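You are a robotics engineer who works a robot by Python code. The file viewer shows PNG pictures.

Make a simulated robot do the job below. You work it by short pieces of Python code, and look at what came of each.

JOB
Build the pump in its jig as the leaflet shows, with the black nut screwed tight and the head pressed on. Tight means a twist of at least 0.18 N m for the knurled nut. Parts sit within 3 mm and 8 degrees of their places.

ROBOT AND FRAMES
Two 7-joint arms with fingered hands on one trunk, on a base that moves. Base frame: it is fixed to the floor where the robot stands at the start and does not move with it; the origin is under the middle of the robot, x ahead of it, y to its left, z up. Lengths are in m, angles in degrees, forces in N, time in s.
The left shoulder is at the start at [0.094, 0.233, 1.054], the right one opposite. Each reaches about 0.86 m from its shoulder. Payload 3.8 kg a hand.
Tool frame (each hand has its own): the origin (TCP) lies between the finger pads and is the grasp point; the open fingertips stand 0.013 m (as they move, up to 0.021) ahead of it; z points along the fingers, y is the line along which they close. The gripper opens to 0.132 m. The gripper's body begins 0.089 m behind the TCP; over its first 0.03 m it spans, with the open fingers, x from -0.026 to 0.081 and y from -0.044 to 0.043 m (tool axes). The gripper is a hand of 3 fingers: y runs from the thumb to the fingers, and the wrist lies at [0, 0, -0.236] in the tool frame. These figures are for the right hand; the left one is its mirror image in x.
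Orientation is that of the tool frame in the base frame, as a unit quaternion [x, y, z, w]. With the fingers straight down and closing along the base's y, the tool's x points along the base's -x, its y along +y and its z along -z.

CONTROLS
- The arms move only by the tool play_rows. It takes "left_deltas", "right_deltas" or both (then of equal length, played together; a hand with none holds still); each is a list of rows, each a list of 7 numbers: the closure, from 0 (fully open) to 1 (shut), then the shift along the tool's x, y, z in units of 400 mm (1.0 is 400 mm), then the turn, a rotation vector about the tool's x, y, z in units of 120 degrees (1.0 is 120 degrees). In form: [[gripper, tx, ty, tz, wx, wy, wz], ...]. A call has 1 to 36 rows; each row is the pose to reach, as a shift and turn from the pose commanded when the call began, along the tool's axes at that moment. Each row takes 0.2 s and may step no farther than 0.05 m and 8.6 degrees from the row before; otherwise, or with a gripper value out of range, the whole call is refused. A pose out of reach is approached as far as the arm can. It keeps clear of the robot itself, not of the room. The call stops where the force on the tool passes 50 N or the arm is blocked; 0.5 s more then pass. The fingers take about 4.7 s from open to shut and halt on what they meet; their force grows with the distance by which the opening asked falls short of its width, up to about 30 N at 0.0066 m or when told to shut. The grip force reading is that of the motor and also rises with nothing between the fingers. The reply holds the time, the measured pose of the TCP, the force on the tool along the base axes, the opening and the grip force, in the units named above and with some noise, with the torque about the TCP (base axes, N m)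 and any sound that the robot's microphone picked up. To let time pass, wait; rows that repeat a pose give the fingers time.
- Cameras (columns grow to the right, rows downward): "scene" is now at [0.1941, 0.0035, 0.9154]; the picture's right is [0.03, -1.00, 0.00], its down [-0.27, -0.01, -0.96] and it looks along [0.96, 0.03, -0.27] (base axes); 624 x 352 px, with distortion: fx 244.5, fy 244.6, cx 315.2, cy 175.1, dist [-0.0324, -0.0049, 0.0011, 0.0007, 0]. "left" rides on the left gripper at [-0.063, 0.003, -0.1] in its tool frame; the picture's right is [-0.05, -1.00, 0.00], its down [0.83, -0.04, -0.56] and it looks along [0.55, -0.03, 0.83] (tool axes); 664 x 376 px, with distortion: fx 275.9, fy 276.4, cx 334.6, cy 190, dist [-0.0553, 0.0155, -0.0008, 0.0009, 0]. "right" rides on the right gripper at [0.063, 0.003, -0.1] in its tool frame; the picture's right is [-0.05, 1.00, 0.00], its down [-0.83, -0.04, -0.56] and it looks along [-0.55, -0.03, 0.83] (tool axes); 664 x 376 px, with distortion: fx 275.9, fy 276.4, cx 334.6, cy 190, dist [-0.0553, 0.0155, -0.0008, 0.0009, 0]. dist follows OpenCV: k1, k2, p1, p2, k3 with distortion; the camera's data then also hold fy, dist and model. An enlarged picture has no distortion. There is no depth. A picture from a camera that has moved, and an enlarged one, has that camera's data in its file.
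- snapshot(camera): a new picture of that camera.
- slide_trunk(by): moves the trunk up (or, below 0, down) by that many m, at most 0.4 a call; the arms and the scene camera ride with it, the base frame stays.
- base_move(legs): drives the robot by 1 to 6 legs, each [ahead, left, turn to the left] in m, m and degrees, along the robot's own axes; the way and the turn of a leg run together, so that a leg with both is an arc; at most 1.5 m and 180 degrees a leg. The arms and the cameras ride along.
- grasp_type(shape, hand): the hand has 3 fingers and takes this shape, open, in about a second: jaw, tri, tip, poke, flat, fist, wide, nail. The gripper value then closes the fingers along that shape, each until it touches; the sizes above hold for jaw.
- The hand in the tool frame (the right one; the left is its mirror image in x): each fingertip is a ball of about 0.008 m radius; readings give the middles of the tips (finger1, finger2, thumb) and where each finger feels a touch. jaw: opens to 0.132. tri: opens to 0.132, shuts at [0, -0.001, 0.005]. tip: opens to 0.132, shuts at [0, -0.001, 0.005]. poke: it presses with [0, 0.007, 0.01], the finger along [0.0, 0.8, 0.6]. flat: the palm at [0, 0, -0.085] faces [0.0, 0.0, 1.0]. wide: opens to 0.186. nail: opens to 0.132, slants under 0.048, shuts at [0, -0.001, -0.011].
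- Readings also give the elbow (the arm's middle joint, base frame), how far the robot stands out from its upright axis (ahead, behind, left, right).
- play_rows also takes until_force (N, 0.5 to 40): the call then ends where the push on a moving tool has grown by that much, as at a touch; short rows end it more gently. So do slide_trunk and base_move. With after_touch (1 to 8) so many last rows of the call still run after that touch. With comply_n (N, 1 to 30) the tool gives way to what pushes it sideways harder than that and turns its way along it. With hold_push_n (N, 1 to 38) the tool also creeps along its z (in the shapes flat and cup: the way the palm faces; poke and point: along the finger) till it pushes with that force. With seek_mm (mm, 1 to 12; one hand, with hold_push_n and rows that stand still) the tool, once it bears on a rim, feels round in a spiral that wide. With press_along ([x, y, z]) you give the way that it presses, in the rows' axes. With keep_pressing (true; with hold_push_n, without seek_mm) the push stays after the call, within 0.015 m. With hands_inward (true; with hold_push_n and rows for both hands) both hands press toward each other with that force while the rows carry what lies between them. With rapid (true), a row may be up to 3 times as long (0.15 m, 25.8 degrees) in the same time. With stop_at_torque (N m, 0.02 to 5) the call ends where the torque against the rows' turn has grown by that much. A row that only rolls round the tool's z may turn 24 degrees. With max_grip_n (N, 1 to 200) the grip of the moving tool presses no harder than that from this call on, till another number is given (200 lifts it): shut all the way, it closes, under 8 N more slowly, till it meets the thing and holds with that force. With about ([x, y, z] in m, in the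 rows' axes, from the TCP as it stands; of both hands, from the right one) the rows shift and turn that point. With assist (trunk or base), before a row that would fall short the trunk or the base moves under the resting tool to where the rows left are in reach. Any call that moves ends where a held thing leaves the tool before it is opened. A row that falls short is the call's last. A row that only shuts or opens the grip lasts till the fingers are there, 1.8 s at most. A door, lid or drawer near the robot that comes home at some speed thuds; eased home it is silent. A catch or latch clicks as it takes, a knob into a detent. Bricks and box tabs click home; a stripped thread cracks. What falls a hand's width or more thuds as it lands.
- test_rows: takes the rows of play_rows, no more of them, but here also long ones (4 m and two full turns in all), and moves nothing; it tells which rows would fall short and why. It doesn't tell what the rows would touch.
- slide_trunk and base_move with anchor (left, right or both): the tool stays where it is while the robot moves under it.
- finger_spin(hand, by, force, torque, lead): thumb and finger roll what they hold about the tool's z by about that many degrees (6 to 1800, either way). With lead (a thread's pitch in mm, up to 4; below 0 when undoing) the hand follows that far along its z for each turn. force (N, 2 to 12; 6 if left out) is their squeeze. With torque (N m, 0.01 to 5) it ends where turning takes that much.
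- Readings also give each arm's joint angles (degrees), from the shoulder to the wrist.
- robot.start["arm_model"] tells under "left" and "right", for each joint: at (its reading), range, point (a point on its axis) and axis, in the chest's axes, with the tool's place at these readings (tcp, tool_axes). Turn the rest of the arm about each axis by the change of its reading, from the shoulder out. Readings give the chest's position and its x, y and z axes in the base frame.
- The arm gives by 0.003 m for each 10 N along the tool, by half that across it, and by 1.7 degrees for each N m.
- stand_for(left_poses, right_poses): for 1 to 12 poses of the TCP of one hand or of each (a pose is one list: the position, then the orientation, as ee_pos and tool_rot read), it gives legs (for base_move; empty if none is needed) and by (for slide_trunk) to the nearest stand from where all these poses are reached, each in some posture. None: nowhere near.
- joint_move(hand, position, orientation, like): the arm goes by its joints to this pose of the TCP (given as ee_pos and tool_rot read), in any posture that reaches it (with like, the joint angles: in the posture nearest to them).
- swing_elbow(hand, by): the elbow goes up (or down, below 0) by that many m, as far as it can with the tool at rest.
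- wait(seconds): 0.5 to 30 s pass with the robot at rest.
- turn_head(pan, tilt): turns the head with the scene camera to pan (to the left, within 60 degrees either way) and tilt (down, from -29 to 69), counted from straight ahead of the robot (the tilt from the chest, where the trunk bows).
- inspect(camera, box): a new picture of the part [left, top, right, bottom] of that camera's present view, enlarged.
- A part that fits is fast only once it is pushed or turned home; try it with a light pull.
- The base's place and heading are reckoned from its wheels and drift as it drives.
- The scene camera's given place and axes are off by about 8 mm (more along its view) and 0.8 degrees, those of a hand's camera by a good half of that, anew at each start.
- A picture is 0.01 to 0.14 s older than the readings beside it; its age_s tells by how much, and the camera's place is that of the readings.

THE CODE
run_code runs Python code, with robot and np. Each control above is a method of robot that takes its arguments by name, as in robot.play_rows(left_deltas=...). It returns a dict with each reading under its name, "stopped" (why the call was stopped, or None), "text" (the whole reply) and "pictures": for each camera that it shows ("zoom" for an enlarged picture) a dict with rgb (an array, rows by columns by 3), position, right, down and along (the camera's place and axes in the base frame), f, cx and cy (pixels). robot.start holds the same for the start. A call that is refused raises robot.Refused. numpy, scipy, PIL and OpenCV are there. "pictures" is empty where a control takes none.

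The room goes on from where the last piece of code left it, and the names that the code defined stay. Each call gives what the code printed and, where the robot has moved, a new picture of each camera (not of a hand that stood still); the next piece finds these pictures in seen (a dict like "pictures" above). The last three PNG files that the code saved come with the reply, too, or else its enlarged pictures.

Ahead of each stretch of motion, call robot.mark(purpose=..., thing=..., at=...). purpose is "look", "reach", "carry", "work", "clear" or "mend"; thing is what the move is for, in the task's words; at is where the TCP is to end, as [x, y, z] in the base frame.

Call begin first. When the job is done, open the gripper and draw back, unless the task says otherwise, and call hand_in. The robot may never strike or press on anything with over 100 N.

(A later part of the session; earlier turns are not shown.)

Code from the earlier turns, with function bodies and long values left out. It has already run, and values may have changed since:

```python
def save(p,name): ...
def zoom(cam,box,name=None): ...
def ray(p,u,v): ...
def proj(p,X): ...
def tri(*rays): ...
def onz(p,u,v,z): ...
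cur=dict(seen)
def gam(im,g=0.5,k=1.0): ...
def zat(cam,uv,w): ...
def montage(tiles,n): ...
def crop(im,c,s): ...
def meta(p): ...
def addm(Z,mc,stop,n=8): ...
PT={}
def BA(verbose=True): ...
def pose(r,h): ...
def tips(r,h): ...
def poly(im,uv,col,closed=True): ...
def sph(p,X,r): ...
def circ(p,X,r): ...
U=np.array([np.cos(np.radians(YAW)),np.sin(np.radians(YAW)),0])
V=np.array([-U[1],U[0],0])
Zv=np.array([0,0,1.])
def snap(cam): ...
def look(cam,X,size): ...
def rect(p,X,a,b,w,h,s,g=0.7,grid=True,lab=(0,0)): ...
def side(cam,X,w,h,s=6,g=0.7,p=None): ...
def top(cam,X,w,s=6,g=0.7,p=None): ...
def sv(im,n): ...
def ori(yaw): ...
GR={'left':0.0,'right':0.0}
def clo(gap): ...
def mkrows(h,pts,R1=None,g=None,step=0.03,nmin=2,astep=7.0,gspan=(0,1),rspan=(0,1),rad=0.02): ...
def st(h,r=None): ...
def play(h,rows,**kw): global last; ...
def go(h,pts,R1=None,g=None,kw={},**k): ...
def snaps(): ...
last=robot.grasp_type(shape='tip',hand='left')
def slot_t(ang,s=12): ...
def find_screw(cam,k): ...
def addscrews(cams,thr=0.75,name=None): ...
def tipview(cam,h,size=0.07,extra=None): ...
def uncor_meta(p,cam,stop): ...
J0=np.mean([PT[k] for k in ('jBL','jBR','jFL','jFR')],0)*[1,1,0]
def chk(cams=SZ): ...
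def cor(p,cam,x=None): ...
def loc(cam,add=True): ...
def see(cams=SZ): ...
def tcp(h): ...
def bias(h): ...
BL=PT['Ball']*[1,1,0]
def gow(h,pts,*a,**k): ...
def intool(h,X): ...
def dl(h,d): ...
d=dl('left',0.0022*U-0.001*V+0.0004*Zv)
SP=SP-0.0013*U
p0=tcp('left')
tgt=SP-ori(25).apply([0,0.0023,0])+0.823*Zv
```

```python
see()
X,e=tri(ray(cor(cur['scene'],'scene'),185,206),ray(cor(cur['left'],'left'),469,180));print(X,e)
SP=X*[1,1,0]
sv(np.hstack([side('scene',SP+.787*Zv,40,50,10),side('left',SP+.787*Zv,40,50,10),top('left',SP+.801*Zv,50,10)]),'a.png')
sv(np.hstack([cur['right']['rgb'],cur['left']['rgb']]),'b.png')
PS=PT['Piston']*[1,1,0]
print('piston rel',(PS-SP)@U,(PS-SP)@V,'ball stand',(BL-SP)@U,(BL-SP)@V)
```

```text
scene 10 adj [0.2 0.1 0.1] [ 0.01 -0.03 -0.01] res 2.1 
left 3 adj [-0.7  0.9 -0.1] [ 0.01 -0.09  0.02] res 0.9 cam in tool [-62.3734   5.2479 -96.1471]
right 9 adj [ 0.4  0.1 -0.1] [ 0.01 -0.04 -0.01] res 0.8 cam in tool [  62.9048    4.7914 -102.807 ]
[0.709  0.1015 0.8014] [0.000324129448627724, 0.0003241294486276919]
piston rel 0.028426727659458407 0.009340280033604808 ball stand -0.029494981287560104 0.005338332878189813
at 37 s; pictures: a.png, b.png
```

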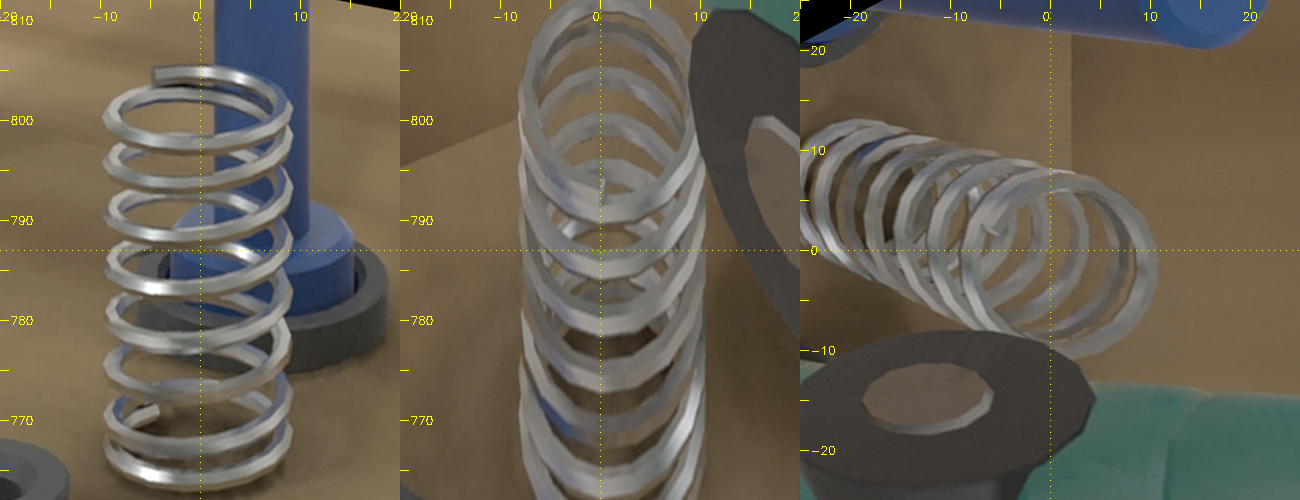

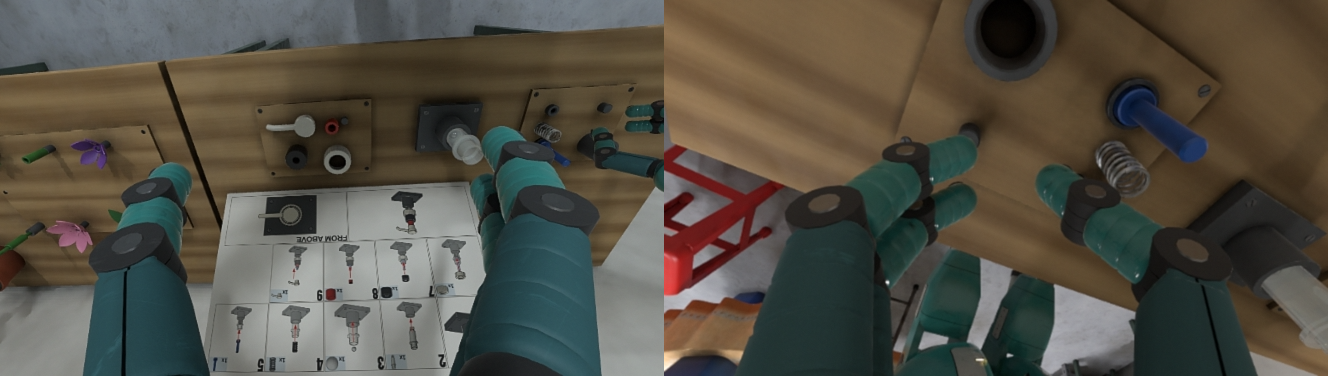

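```python
SP=SP-0.00145*U-0.00054*V
p0=tcp('left'); tgt=SP-ori(25).apply([0,0.0023,0])+0.821*Zv
robot.mark(purpose='reach',thing='spring',at=list(tgt-0.0205*Zv))
gow('left',[tgt+0.008*Zv,tgt],None,rad=0.02,step=0.025);see()
print('spring in tool',intool('left',SP+.796*Zv))
sv(np.hstack([side('scene',SP+.805*Zv,60,60,8),top('left',SP+.801*Zv,40,12)]),'a.png')
```

```text
t=38.2 stop=None pos=[0.7077 0.0983 0.8205] yaw/tilt=[25.  -0.1  0.1] F=[0.7, -0.3, 0.1] T=[0.02, 0.0, -0.01] gap=0.0244 grip=0.0
  tips=[[-0.0121, 0.0201, 0.0047], [0.0118, 0.0192, 0.005], [0.0001, -0.0204, 0.0041]] q=[114.7, 69.7, -79.7, 122.1, -84.9, 82.8, 13.8]
  > left joints allow a turn about the tool's z of: [180.0, -160.0]
scene 10 adj [0.1 0.1 0.1] [ 0.01 -0.03 -0.01] res 2.0 
left 5 adj [-1.2  1.2 -0.3] [-0.07  0.06 -0.06] res 0.5 cam in tool [-63.8434   6.3677 -96.2595]
right 9 adj [0.4 0.1 0. ] [ 0.03 -0.03 -0.01] res 0.9 cam in tool [  62.8101    4.7279 -102.7093]
spring in tool [ 0.6893  2.4206 23.9656]
at 38 s; pictures: scene, left, a.png
```

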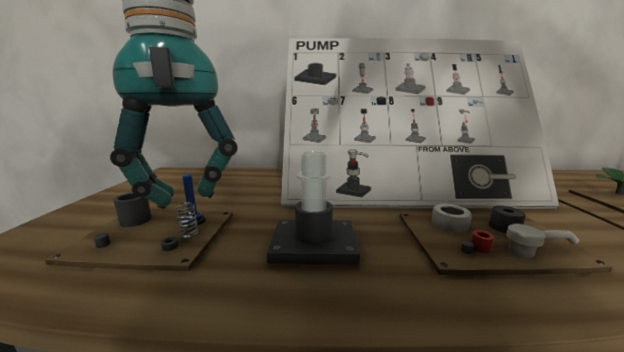

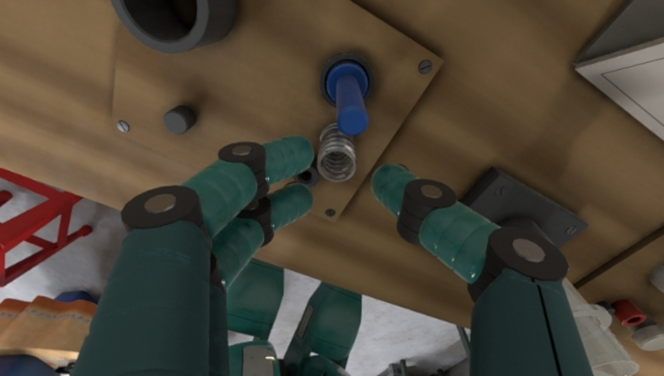

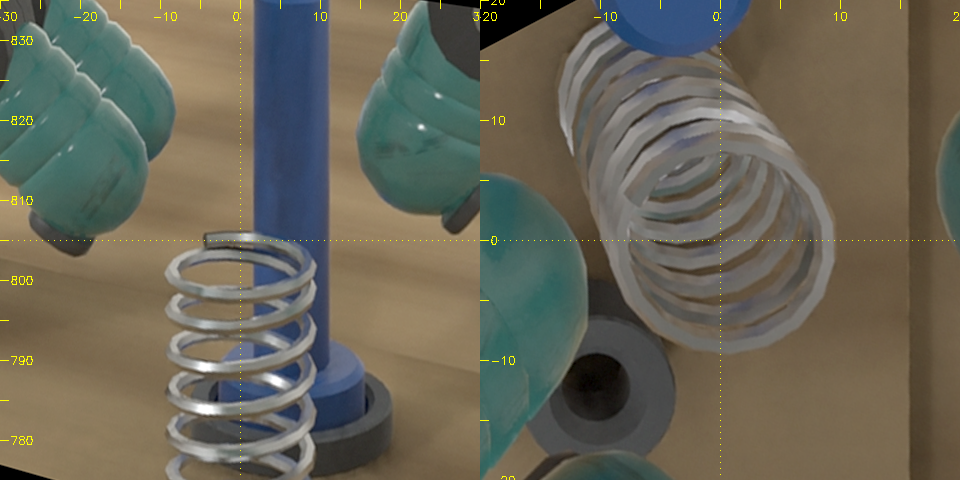

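```python
tgt=SP-ori(25).apply([0,0.0023,0])+0.7995*Zv
rows=mkrows('left',[tgt+bias('left')],None,0.85,step=0.01); rows+=[[1.0]+rows[-1][1:]]
play('left',rows,max_grip_n=5);see(['left','scene'])
print('spring in tool',intool('left',SP+.796*Zv))
sv(np.hstack([side('scene',SP+.79*Zv,60,60,8),top('left',SP+.801*Zv,40,12)]),'a.png')
```

```text
t=40.4 stop=None pos=[0.708  0.0995 0.7995] yaw/tilt=[25.  -0.1  0.1] F=[-0.6, 1.1, -0.5] T=[-0.01, 0.02, -0.01] gap=0.0092 grip=5.2
  tips=[[-0.0124, 0.0127, 0.0055], [0.0125, 0.0116, 0.0054], [0.0001, -0.0139, 0.0043]] q=[113.8, 69.2, -82.4, 122.4, -87.5, 80.2, 14.4]
  > left_touch: [[-0.0078, 0.0082, 0.0047], [0.0072, 0.0082, 0.0049], [-0.001, -0.0072, 0.0041]]
  > left joints allow a turn about the tool's z of: [180.0, -150.0]
left 5 adj [-1.1  0.3  1. ] [-0.02  0.04 -0.07] res 0.9 cam in tool [-61.9522   5.9575 -96.8362]
scene 10 adj [0.2 0.1 0.1] [ 0.01 -0.04 -0.  ] res 1.9 
spring in tool [-0.6627  1.778   3.5392]
at 40 s; pictures: scene, left, a.png
```

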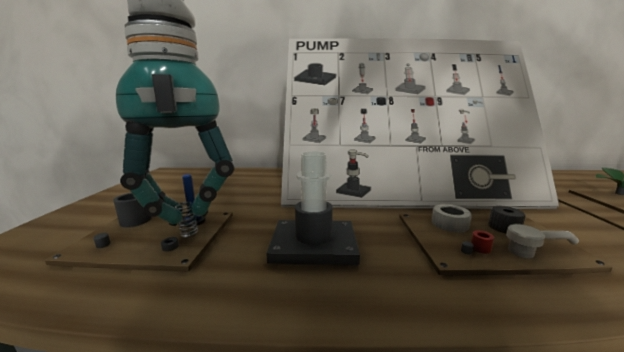

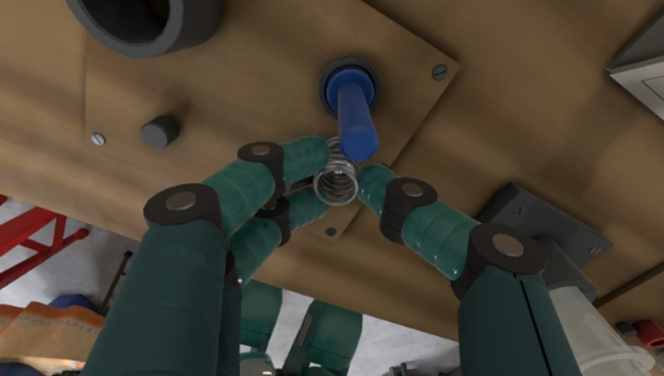

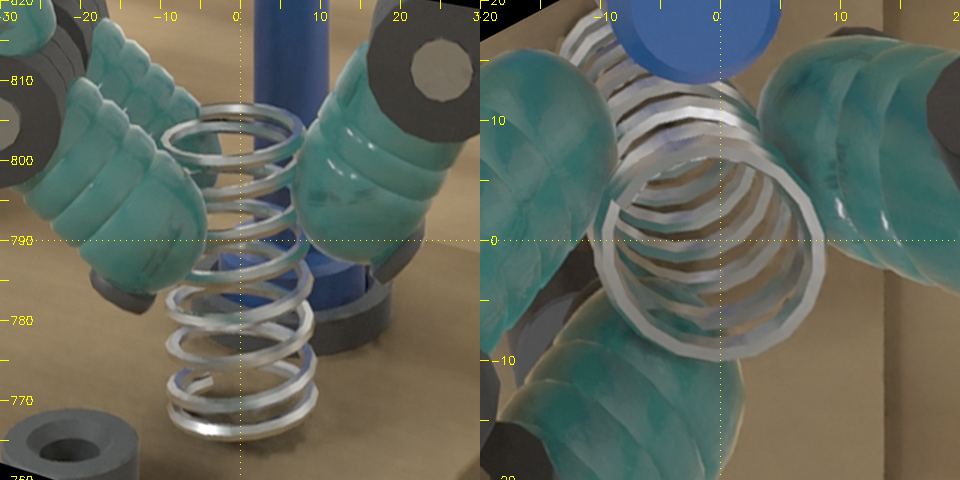

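```python
p0=tcp('left'); tgt=J0-ori(25).apply([0,0.002,0])+0.8995*Zv
robot.mark(purpose='carry',thing='spring',at=list(tgt-0.019*Zv))
gow('left',[p0*[1,1,0]+0.915*Zv,tgt+0.016*Zv,tgt],ori(25.3),step=0.03,rad=0.06);see()
print('jig in tool',intool('left',J0+.863*Zv))
def views(z,w=40,h=50,s=10,cams=('scene','right','left'),X=None):
    X=J0 if X is None else X
    for c in cams:
        d=X-cor(cur[c],c)['position']; print(c,'azimuth',round(np.degrees(np.arctan2(d@V,d@U)),1),end='; ')
    print()
    return np.hstack([side(c,X+z*Zv,w,h,s) for c in cams])
sv(views(.875,h=60),'a.png')
```

```text
t=43.3 stop=None pos=[ 0.6733 -0.0404  0.9015] yaw/tilt=[25.4 -0.  -0.3] F=[-0.6, 1.2, 0.0] T=[0.02, -0.01, -0.01] gap=0.0079 grip=4.8
  tips=[[-0.0124, 0.0127, 0.0055], [0.0125, 0.0116, 0.0054], [0.0001, -0.0139, 0.0043]] q=[128.5, 46.9, -76.7, 107.8, -75.6, 89.2, 25.8]
  > left_touch: [[-0.0083, 0.0078, 0.0051], [0.0069, 0.0082, 0.0055], [-0.0012, -0.0074, 0.0056]]
  > left joints allow a turn about the tool's z of: [200.0, -150.0]
scene 10 adj [0.1 0.1 0.1] [ 0.02 -0.02 -0.01] res 1.9 
left 6 adj [-1.5 -0.5  0.5] [ 0.02 -0.02 -0.07] res 1.1 cam in tool [-64.0931   6.0063 -95.236 ]
right 9 adj [ 0.4  0.1 -0. ] [ 0.02 -0.04 -0.01] res 0.9 cam in tool [  62.8495    4.7495 -102.7647]
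jig in tool [ 1.2679  2.0539 36.9238]
scene azimuth 1.8; right azimuth 44.6; left azimuth -150.4;
at 43 s; pictures: scene, left, a.png
```

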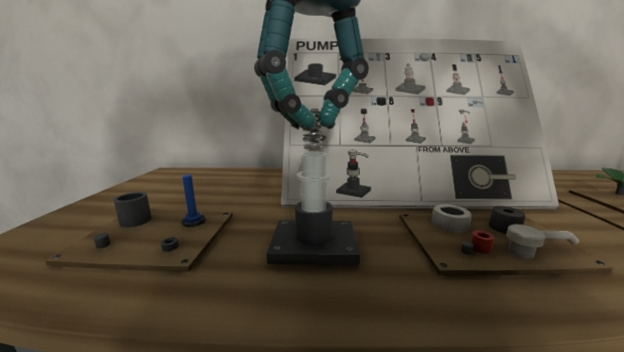

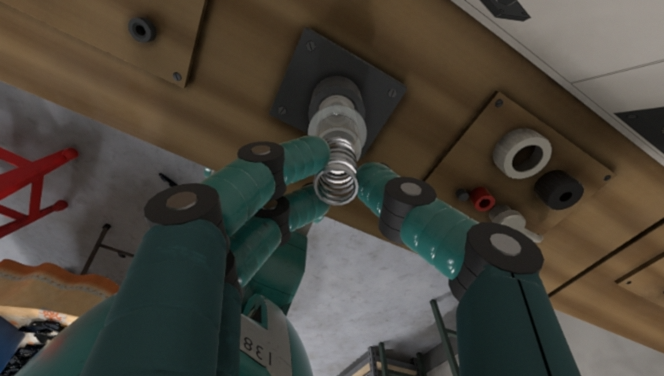

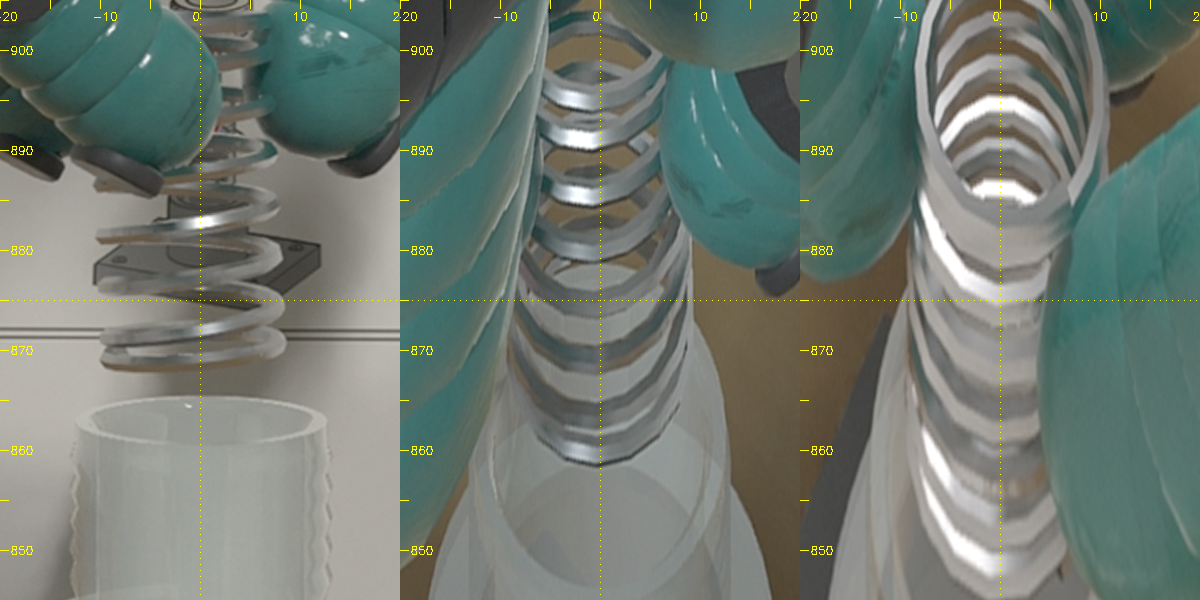

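```python
p0,_=pose(last,'left'); d=-0.00095*V
go('left',[p0+d-0.002*Zv,p0+d*1.3-0.020*Zv],step=0.006,rad=0.002,kw=dict(until_force=2.5));see()
sv(views(.865,h=60),'a.png')
```

```text
t=44.9 stop=None pos=[ 0.6736 -0.0416  0.8814] yaw/tilt=[25.3  0.1 -0.4] F=[0.4, 0.0, 0.8] T=[0.01, -0.02, 0.05] gap=0.0078 grip=5.3
  tips=[[-0.0124, 0.0127, 0.0055], [0.0125, 0.0116, 0.0054], [0.0003, -0.0128, 0.0045]] q=[127.2, 46.4, -78.4, 108.7, -77.5, 87.0, 26.4]
  > left_touch: [[-0.0079, 0.0087, 0.0047], [0.0061, 0.0093, 0.0051], [-0.0007, -0.0076, 0.0052]]
  > left joints allow a turn about the tool's z of: [200.0, -150.0]
scene 10 adj [0.1 0.  0.1] [ 0.   -0.03 -0.  ] res 1.9 
left 7 adj [-0.9  0.6  0.9] [ 0.01 -0.07 -0.  ] res 62.1 cam in tool [-62.0716   6.5309 -95.818 ]
right 9 adj [0.3 0.1 0. ] [ 0.02 -0.03 -0.01] res 0.9 cam in tool [  62.8622    4.6491 -102.7074]
scene azimuth 1.8; right azimuth 44.6; left azimuth -151.1;
at 45 s; pictures: scene, left, a.png
```

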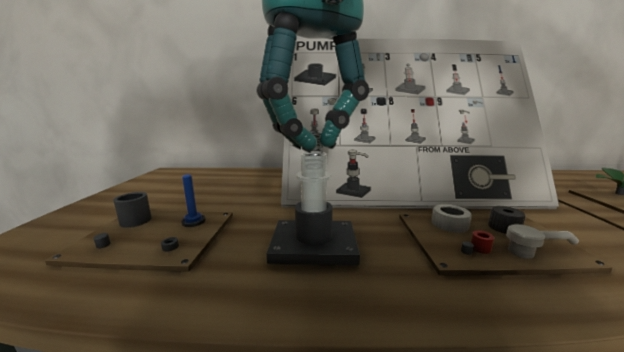

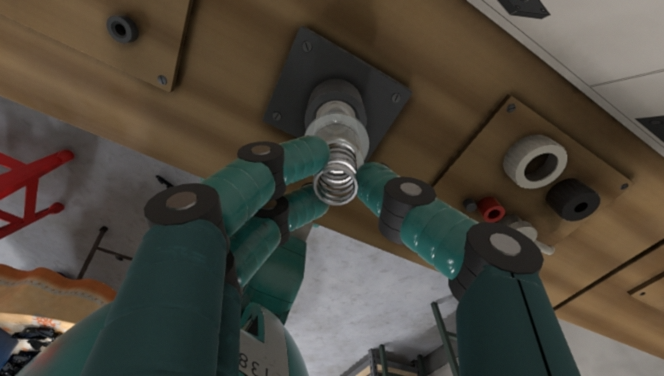

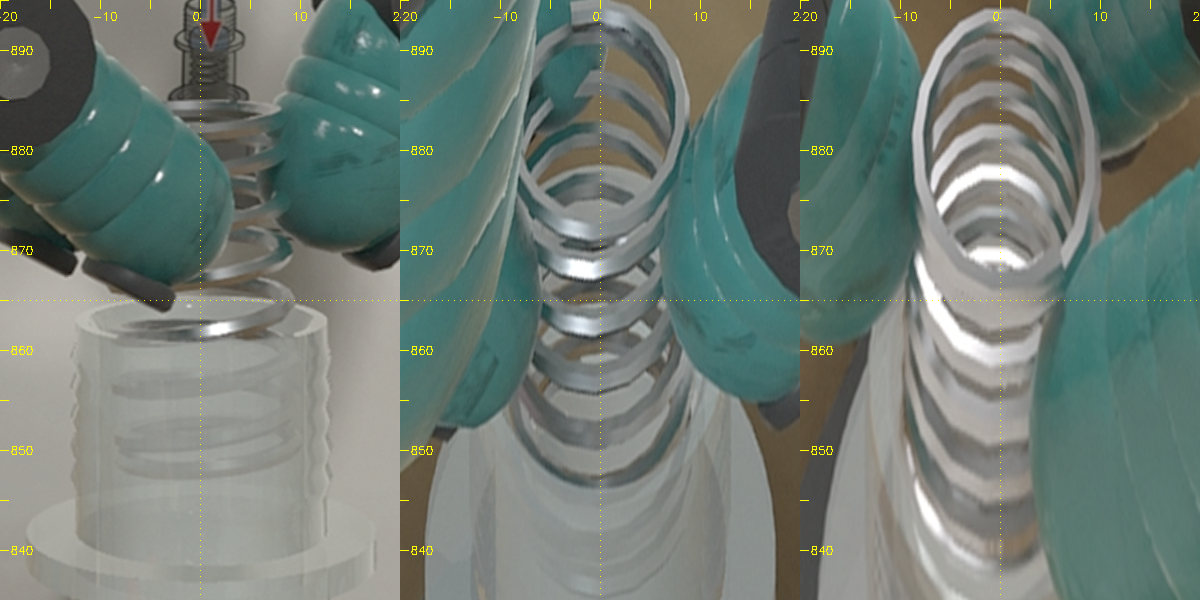

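```python
robot.mark(purpose='clear',thing='spring',at=list(tcp('left')+0.012*Zv))
play('left',[[0.84,0,0,0,0,0,0]]);see()
sv(views(.84,h=80,s=8,cams=('scene','left')),'b.png')
p0=tcp('left'); tgt=PS-ori(25).apply([0.0061,0.0007,0])+0.848*Zv
robot.mark(purpose='reach',thing='piston',at=list(tgt-0.02*Zv))
gow('left',[p0+0.025*Zv,tgt+0.04*Zv,tgt],ori(25),0.85,rad=0.05);see()
print('piston in tool',intool('left',PS+.823*Zv))
sv(np.hstack([side('scene',PS+.81*Zv,50,100,6),side('left',PS+.81*Zv,50,100,6),top('left',PS+.8293*Zv,40,15)]),'a.png')
```

```text
t=46.2 stop=None pos=[ 0.6738 -0.0415  0.8816] yaw/tilt=[25.3  0.1 -0.4] F=[0.5, -0.5, 0.3] T=[0.0, -0.01, -0.01] gap=0.0229 grip=0.1
  tips=[[-0.0119, 0.0183, 0.0048], [0.0116, 0.0176, 0.0047], [0.0004, -0.0201, 0.0037]] q=[127.2, 46.4, -78.4, 108.7, -77.5, 87.1, 26.4]
  > left_mean force: [0.31, 0.05, 0.08]
  > right_mean force: [-0.03, 0.08, 0.02]
  > left joints allow a turn about the tool's z of: [200.0, -150.0]
scene 10 adj [0.1 0.1 0. ] [ 0.01 -0.02 -0.01] res 1.9 
left 6 adj [-1.   0.5  0.9] [-0.   -0.06 -0.01] res 0.8 cam in tool [-62.0442   6.5923 -95.8005]
right 9 adj [ 0.4  0.1 -0.1] [ 0.01 -0.04 -0.01] res 0.8 cam in tool [  62.9046    4.7913 -102.8072]
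scene azimuth 1.8; left azimuth -151.0; 
t=48.8 stop=None pos=[0.7463 0.1062 0.8489] yaw/tilt=[24.7 -0.1  0.1] F=[0.0, -0.5, -0.1] T=[0.01, -0.02, 0.0] gap=0.0199 grip=0.1
  tips=[[-0.0119, 0.0178, 0.0051], [0.0116, 0.0176, 0.0047], [-0.0003, -0.019, 0.0044]] q=[117.4, 70.5, -78.7, 114.4, -81.2, 85.8, 5.9]
  > left joints allow a turn about the tool's z of: [180.0, -170.0]
scene 10 adj [0.1 0.2 0.1] [ 0.03 -0.02 -0.01] res 2.2 
left 6 adj [-2.   0.   0.4] [ 0.06  0.02 -0.03] res 1.3 cam in tool [-62.6161   5.4053 -96.3117]
right 9 adj [ 0.4  0.  -0.1] [ 0.02 -0.04 -0.01] res 0.8 cam in tool [  62.8689    4.8125 -102.815 ]
piston in tool [ 7.5711  1.5414 25.3966]
at 49 s; pictures: scene, left, b.png, a.png
```

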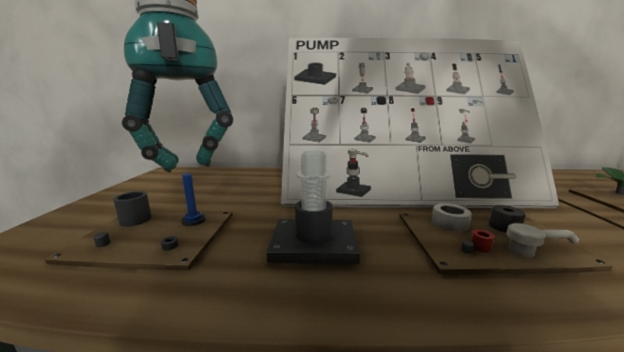

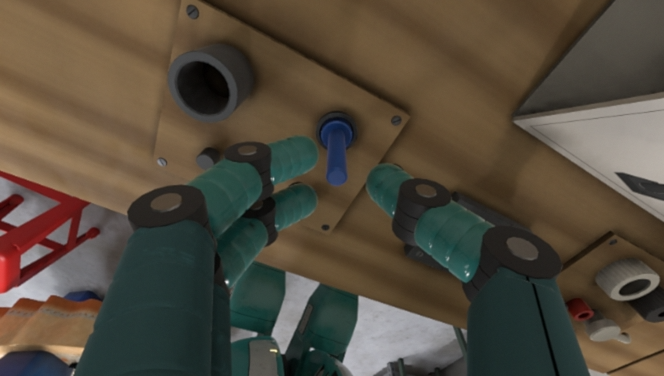

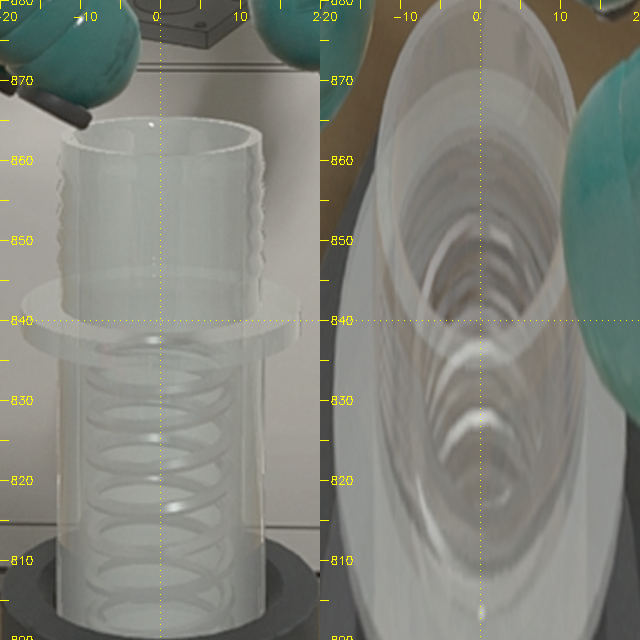

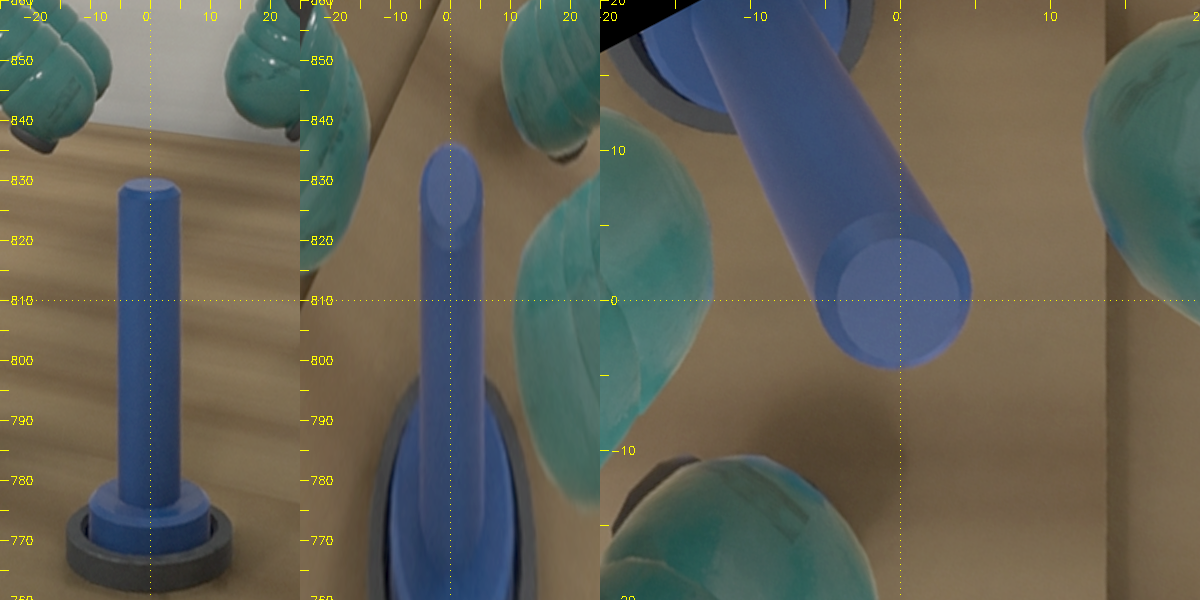

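```python
tgt=PS-ori(25).apply([0.006,0.0005,0])+0.8255*Zv
gow('left',[tgt+0.008*Zv,tgt],None,0.895,step=0.01,rad=0.006);see(['left','scene'])
print('piston in tool',intool('left',PS+.821*Zv))
sv(np.hstack([side('scene',PS+.81*Zv,50,100,6),top('left',PS+.821*Zv,40,15)]),'a.png')
```

```text
t=50.1 stop=None pos=[0.745  0.1059 0.8253] yaw/tilt=[24.7 -0.1  0.1] F=[-0.4, 0.7, 0.3] T=[0.0, 0.02, 0.0] gap=0.0129 grip=0.1
  tips=[[-0.0125, 0.015, 0.0057], [0.0126, 0.0158, 0.0065], [0.0006, -0.0159, 0.0041]] q=[116.1, 70.0, -81.4, 115.0, -83.5, 82.6, 6.4]
  > left joints allow a turn about the tool's z of: [180.0, -160.0]
left 6 adj [-3.   1.8  1.2] [ 0.1   0.07 -0.03] res 1.1 cam in tool [-62.5012   6.0219 -96.7466]
scene 10 adj [0.1 0.  0.1] [ 0.01 -0.02 -0.01] res 2.2 
piston in tool [6.0741 0.9387 4.2345]
at 50 s; pictures: scene, left, a.png
```

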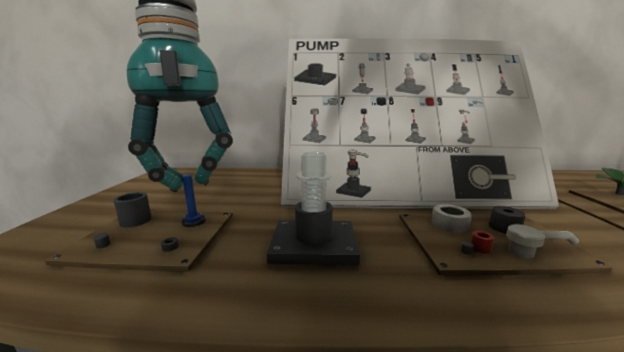

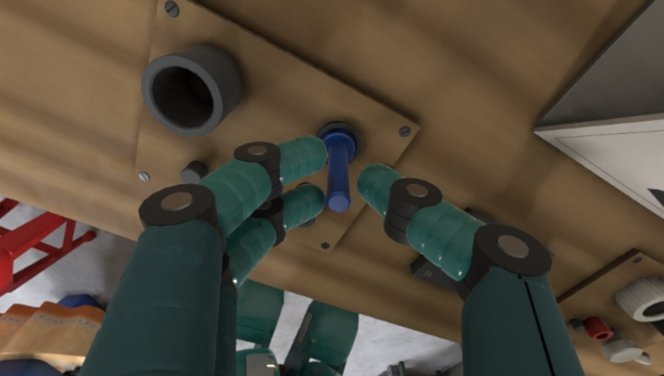

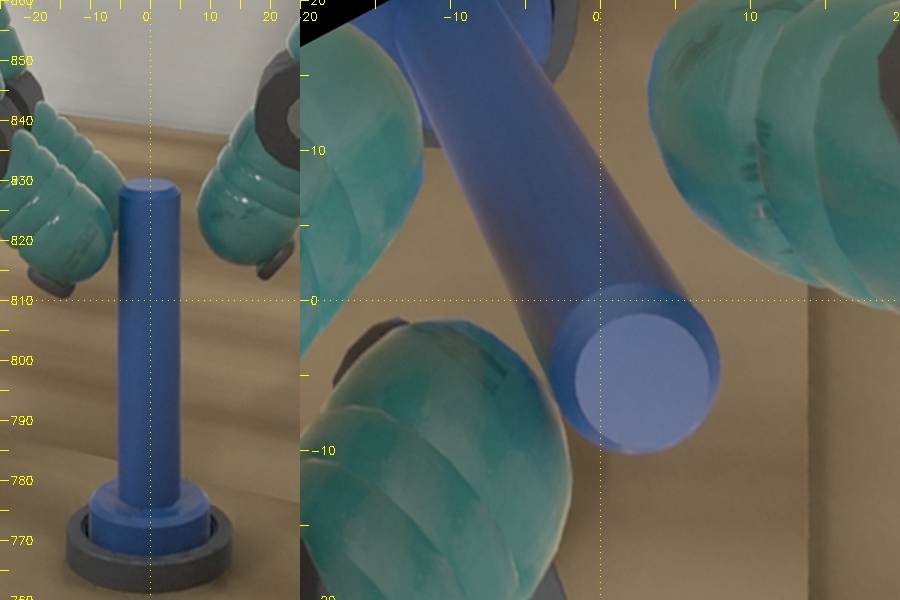

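```python
play('left',[[1.0,0,0,0,0,0,0]],max_grip_n=6);see(['left','scene'])
print('piston in tool',intool('left',PS+.821*Zv))
sv(np.hstack([side('scene',PS+.80*Zv,50,80,8),top('left',PS+.8293*Zv,40,16)]),'a.png')
```

```text
t=51.4 stop=None pos=[0.7449 0.1061 0.8254] yaw/tilt=[24.8 -0.1  0.1] F=[0.3, -0.8, 0.2] T=[0.04, 0.0, 0.0] gap=0.0029 grip=5.8
  tips=[[-0.0122, 0.0038, 0.0024], [0.0125, 0.0095, 0.0058], [0.0001, -0.0099, 0.0039]] q=[116.1, 70.1, -81.4, 115.0, -83.5, 82.6, 6.4]
  > left_mean force: [-0.01, -0.03, 0.01]
  > left_touch: [-, [0.0093, 0.0055, 0.0057], [0.0041, -0.0048, 0.0035]]
  > right_mean force: [0.02, 0.02, 0.01]
  > left joints allow a turn about the tool's z of: [180.0, -160.0]
left 7 adj [-3.   1.9  1.1] [ 0.13  0.06 -0.02] res 2.1 cam in tool [-62.536    5.7979 -96.8391]
scene 10 adj [0.2 0.1 0.1] [ 0.   -0.03 -0.  ] res 2.2 
piston in tool [6.0586 0.9582 4.4268]
at 51 s; pictures: scene, left, a.png
```

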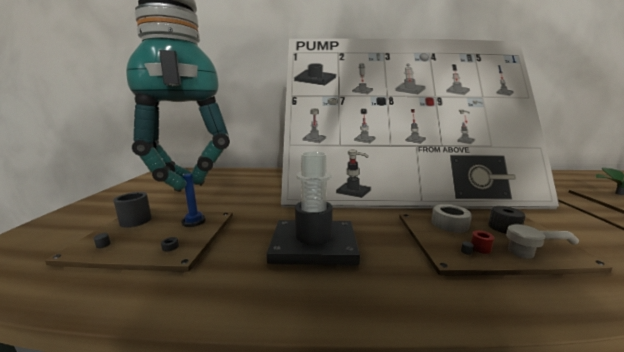

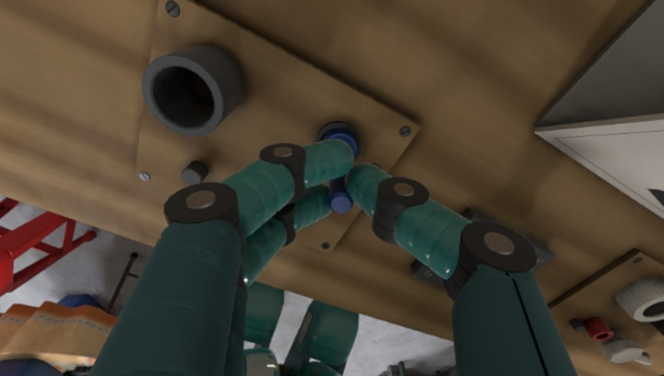

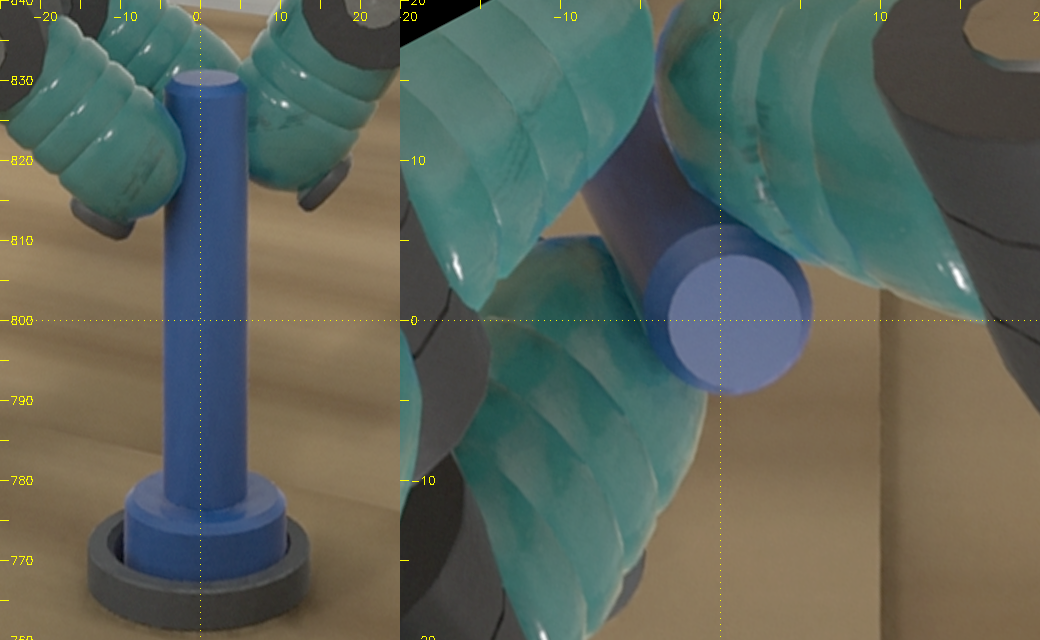

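```python
p0=tcp('left'); tgt=J0-ori(25).apply([0.0064,0.0002,0])+0.924*Zv
robot.mark(purpose='carry',thing='piston',at=list(tgt-0.03*Zv))
gow('left',[p0*[1,1,0]+0.94*Zv,tgt+0.016*Zv,tgt],ori(24.6),step=0.028,rad=0.06);see()
print('jig in tool',intool('left',J0+.863*Zv))
sv(views(.89,h=80,s=9),'a.png')
```

```text
t=54.5 stop=None pos=[ 0.6798 -0.0368  0.925 ] yaw/tilt=[24.7 -0.1  0.1] F=[0.3, 0.2, 0.3] T=[-0.01, 0.01, 0.0] gap=0.0029 grip=5.9
  tips=[[-0.0122, 0.0038, 0.0024], [0.0125, 0.0095, 0.0058], [0.0001, -0.0099, 0.0039]] q=[132.0, 47.8, -77.1, 105.9, -72.2, 90.5, 23.3]
  > left_touch: [-, [0.0093, 0.0052, 0.0049], [0.004, -0.0045, 0.0041]]
  > left joints allow a turn about the tool's z of: [200.0, -170.0]
scene 10 adj [ 0.1 -0.   0.1] [ 0.01 -0.02 -0.  ] res 2.0 
left 6 adj [-0.7  0.1  0.1] [-0.03  0.04 -0.04] res 0.6 cam in tool [-61.2483   5.7571 -96.2562]
right 9 adj [ 0.5  0.  -0.1] [ 0.01 -0.04 -0.01] res 0.7 cam in tool [  62.9216    4.7402 -102.7743]
jig in tool [ 5.7923  0.0476 61.4402]
scene azimuth 1.8; right azimuth 44.6; left azimuth -150.6;
at 55 s; pictures: scene, left, a.png
```

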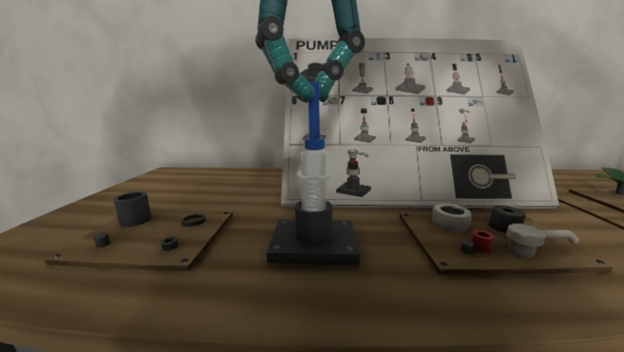

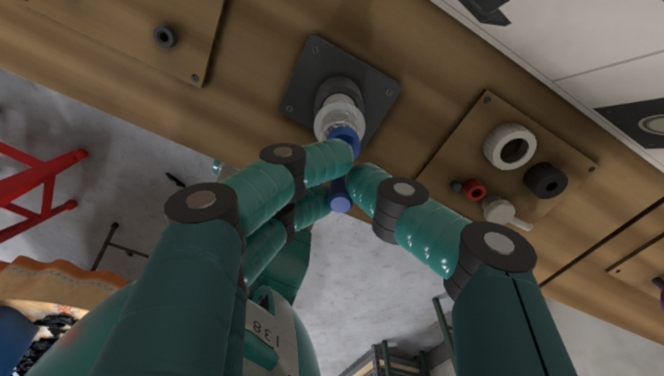

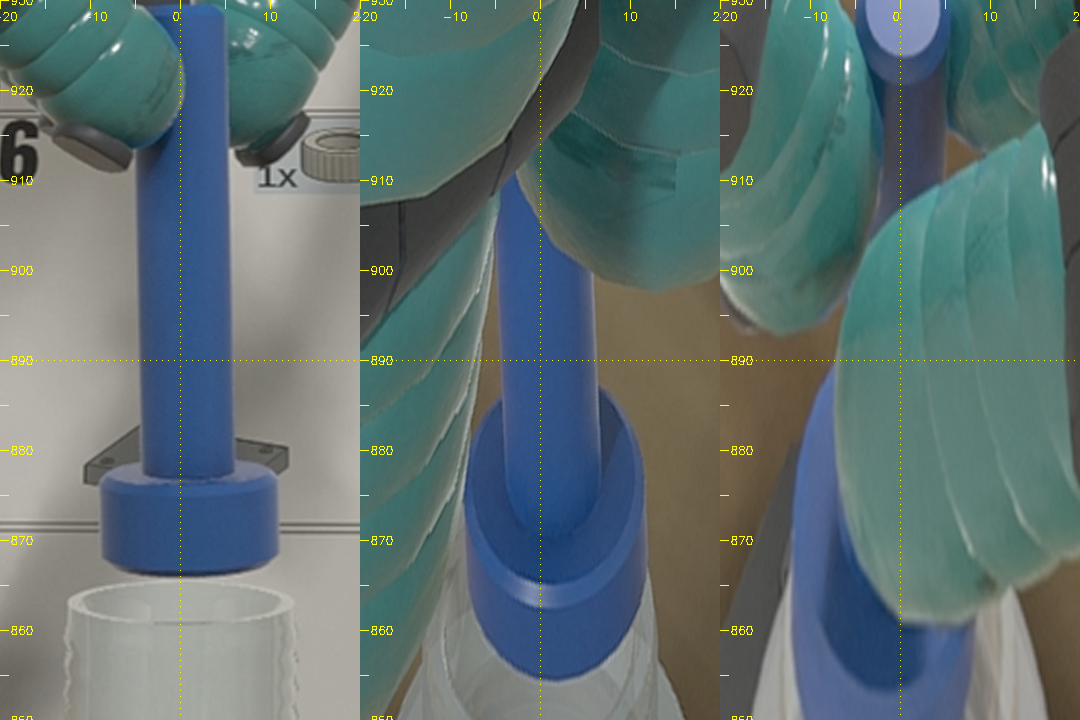

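```python
p0,_=pose(last,'left'); d=-0.0014*U+0.001*V
go('left',[p0+d-0.0015*Zv,p0+d-0.010*Zv,p0+d*0.8-0.0305*Zv],step=0.005,rad=0.001,kw=dict(until_force=2.0));see()
sv(views(.865,h=80,s=9),'a.png')
```

```text
t=57.0 stop=None pos=[ 0.6776 -0.0359  0.8936] yaw/tilt=[24.8 -0.1  0.1] F=[-0.3, 0.6, 0.7] T=[0.0, 0.0, 0.02] gap=0.0021 grip=5.7
  tips=[[-0.0122, 0.0038, 0.0024], [0.0122, 0.0107, 0.0053], [0.0006, -0.0107, 0.0043]] q=[129.1, 47.4, -78.6, 107.9, -75.5, 87.9, 24.5]
  > left_touch: [-, [0.0088, 0.0039, 0.0052], [0.0039, -0.0046, 0.0043]]
  > left joints allow a turn about the tool's z of: [200.0, -150.0]
scene 10 adj [0.3 0.1 0.1] [ 0.01 -0.04 -0.01] res 2.0 
left 6 adj [-1.3  0.6  0.7] [-0.01  0.07 -0.07] res 0.7 cam in tool [-62.6988   5.543  -96.5581]
right 9 adj [ 0.4  0.1 -0. ] [ 0.02 -0.04 -0.01] res 0.9 cam in tool [  62.8491    4.7497 -102.7649]
scene azimuth 1.9; right azimuth 44.6; left azimuth -149.4;
at 57 s; pictures: scene, left, a.png
```

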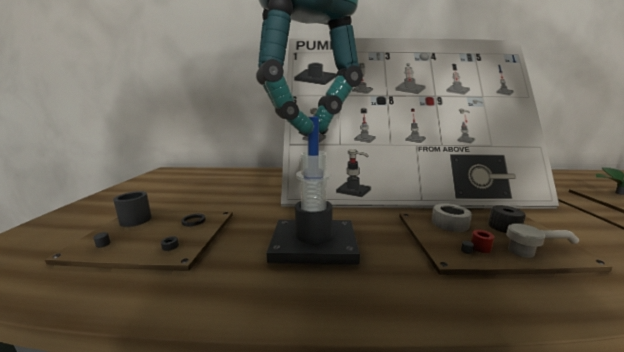

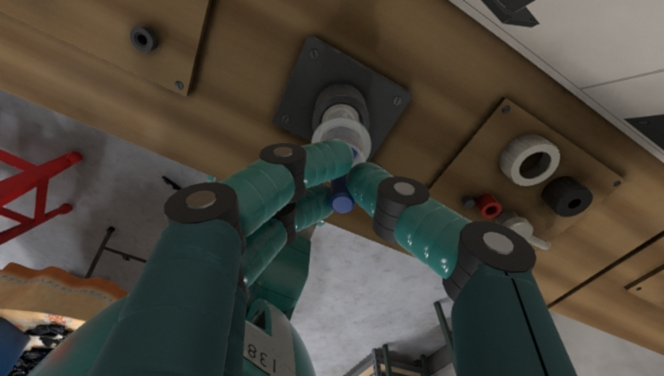

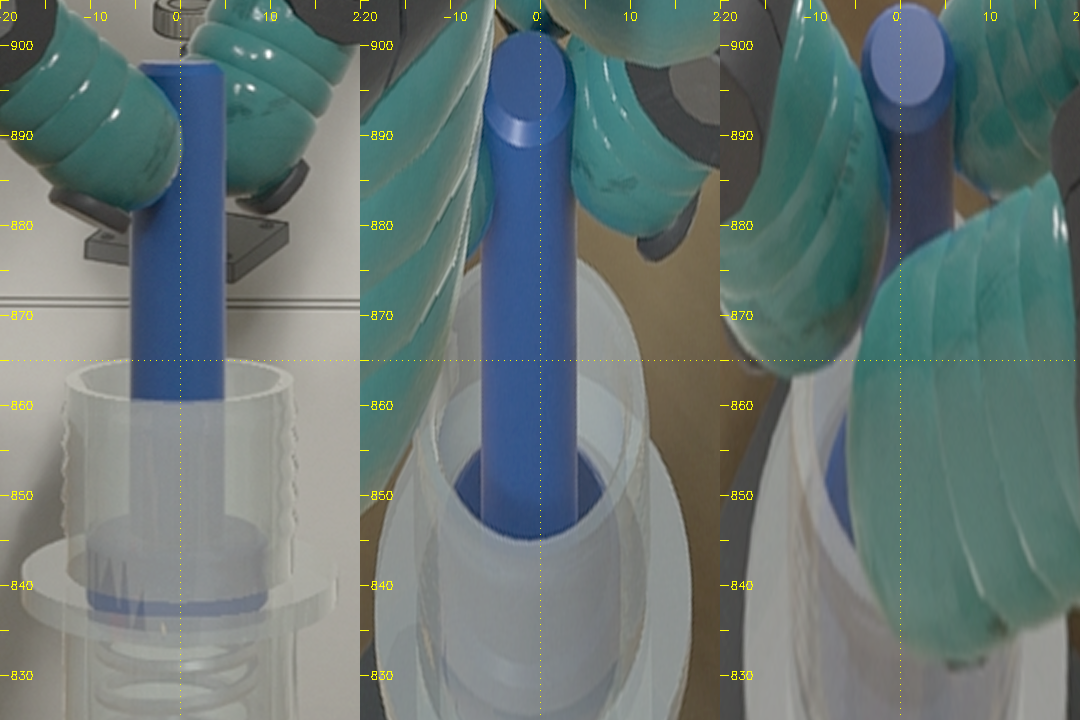

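```python
WH=PT['White']*[1,1,0]
tl=J0+0.17*V+0.005*U+0.955*Zv; tr=WH-ori(35).apply([0,0.0012,0])+0.81*Zv
robot.mark(purpose='clear',thing='piston',at=list(tl))
play('left',[[0.84,0,0,0,0,0,0]])
robot.mark(purpose='reach',thing='white collar',at=list(tr-0.026*Zv))
last=robot.grasp_type(shape='tip',hand='right')
pl0,_=pose(last,'left')
L=mkrows('left',[pl0+0.055*Zv,tl],ori(90),0.0,rad=0.035,nmin=21,rspan=(0.12,1))
R_=mkrows('right',[tr+0.06*Zv,tr],ori(35),clo(0.052),rad=0.06,nmin=21,gspan=(0,0.8))
print(len(L),len(R_),robot.test_rows(left_deltas=L,right_deltas=R_)['text'])
last=robot.play_rows(left_deltas=L,right_deltas=R_);GR['left']=L[-1][0];GR['right']=R_[-1][0];st('left');st('right');see()
print('collar in tool',intool('right',WH+.779*Zv))
sv(np.hstack([views(.865,h=80,s=7,cams=('scene','left')),top('right',WH+.7857*Zv,56,10)]),'a.png')
sv(montage([tipview('right','right',0.09),tipview('scene','right',0.09)],2),'b.png')
```

```text
t=58.6 stop=None pos=[ 0.6775 -0.0357  0.894 ] yaw/tilt=[24.8 -0.1  0.1] F=[0.2, -1.3, -0.1] T=[0.01, 0.01, -0.01] gap=0.0198 grip=0.0
  tips=[[-0.0123, 0.0179, 0.0051], [0.0121, 0.0188, 0.0061], [-0.0005, -0.0196, 0.0038]] q=[129.1, 47.5, -78.6, 108.0, -75.5, 87.9, 24.5]
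  > left_mean force: [-0.12, 0.06, 0.14]
  > right_mean force: [-0.03, -0.22, 0.18]
  > left joints allow a turn about the tool's z of: [200.0, -150.0]
21 21 every row is in reach
left fingertips at the last pose, as now bent (base frame): [[0.695, 0.142, 0.95], [0.689, 0.119, 0.949], [0.73, 0.124, 0.951]]
right fingertips at the last pose, as now bent (base frame): [[0.639, -0.15, 0.805], [0.661, -0.141, 0.805], [0.711, -0.281, 0.806]]
t=64.1 stop=None pos=[0.7099 0.1269 0.9561] yaw/tilt=[90.   0.3 -0.1] F=[0.1, 0.7, 0.4] T=[0.0, -0.01, 0.02] gap=0.131 grip=0.1
  tips=[[-0.0124, 0.0739, 0.0048], [0.0121, 0.0743, 0.0046], [-0.0004, -0.0743, 0.0048]] q=[133.7, 77.9, -80.0, 118.3, -66.3, 92.3, 71.0]
  > left joints allow a turn about the tool's z of: [250.0, -100.0]
  > right joints allow a turn about the tool's z of: [220.0, -110.0]
t=64.1 stop=None pos=[ 0.6797 -0.2143  0.8103] yaw/tilt=[34.7  0.2 -0. ] F=[0.5, 0.3, 0.0] T=[0.0, -0.01, -0.02] gap=0.0524 grip=0.0
  tips=[[0.0118, 0.0339, 0.0046], [-0.0116, 0.0342, 0.0045], [0.0007, -0.0354, 0.004]] q=[104.8, 67.0, -68.9, 114.4, 91.3, -89.1, -54.4]
  > left joints allow a turn about the tool's z of: [250.0, -100.0]
  > right joints allow a turn about the tool's z of: [220.0, -110.0]
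scene 10 adj [0.2 0.1 0.1] [ 0.02 -0.03 -0.01] res 1.9 
left 8 adj [-2.1 -0.4  0.2] [ 0.15  0.13 -0.02] res 1.1 cam in tool [-62.0716   5.6282 -95.4517]
right 6 adj [1.6 1.6 0.4] [ 0.21 -0.11 -0.03] res 2.4 cam in tool [  61.5871    7.2819 -104.109 ]
collar in tool [-0.4875 -0.3492 32.6045]
scene azimuth 1.8; left azimuth -90.1;
at 64 s; pictures: scene, right, left, a.png, b.png
```

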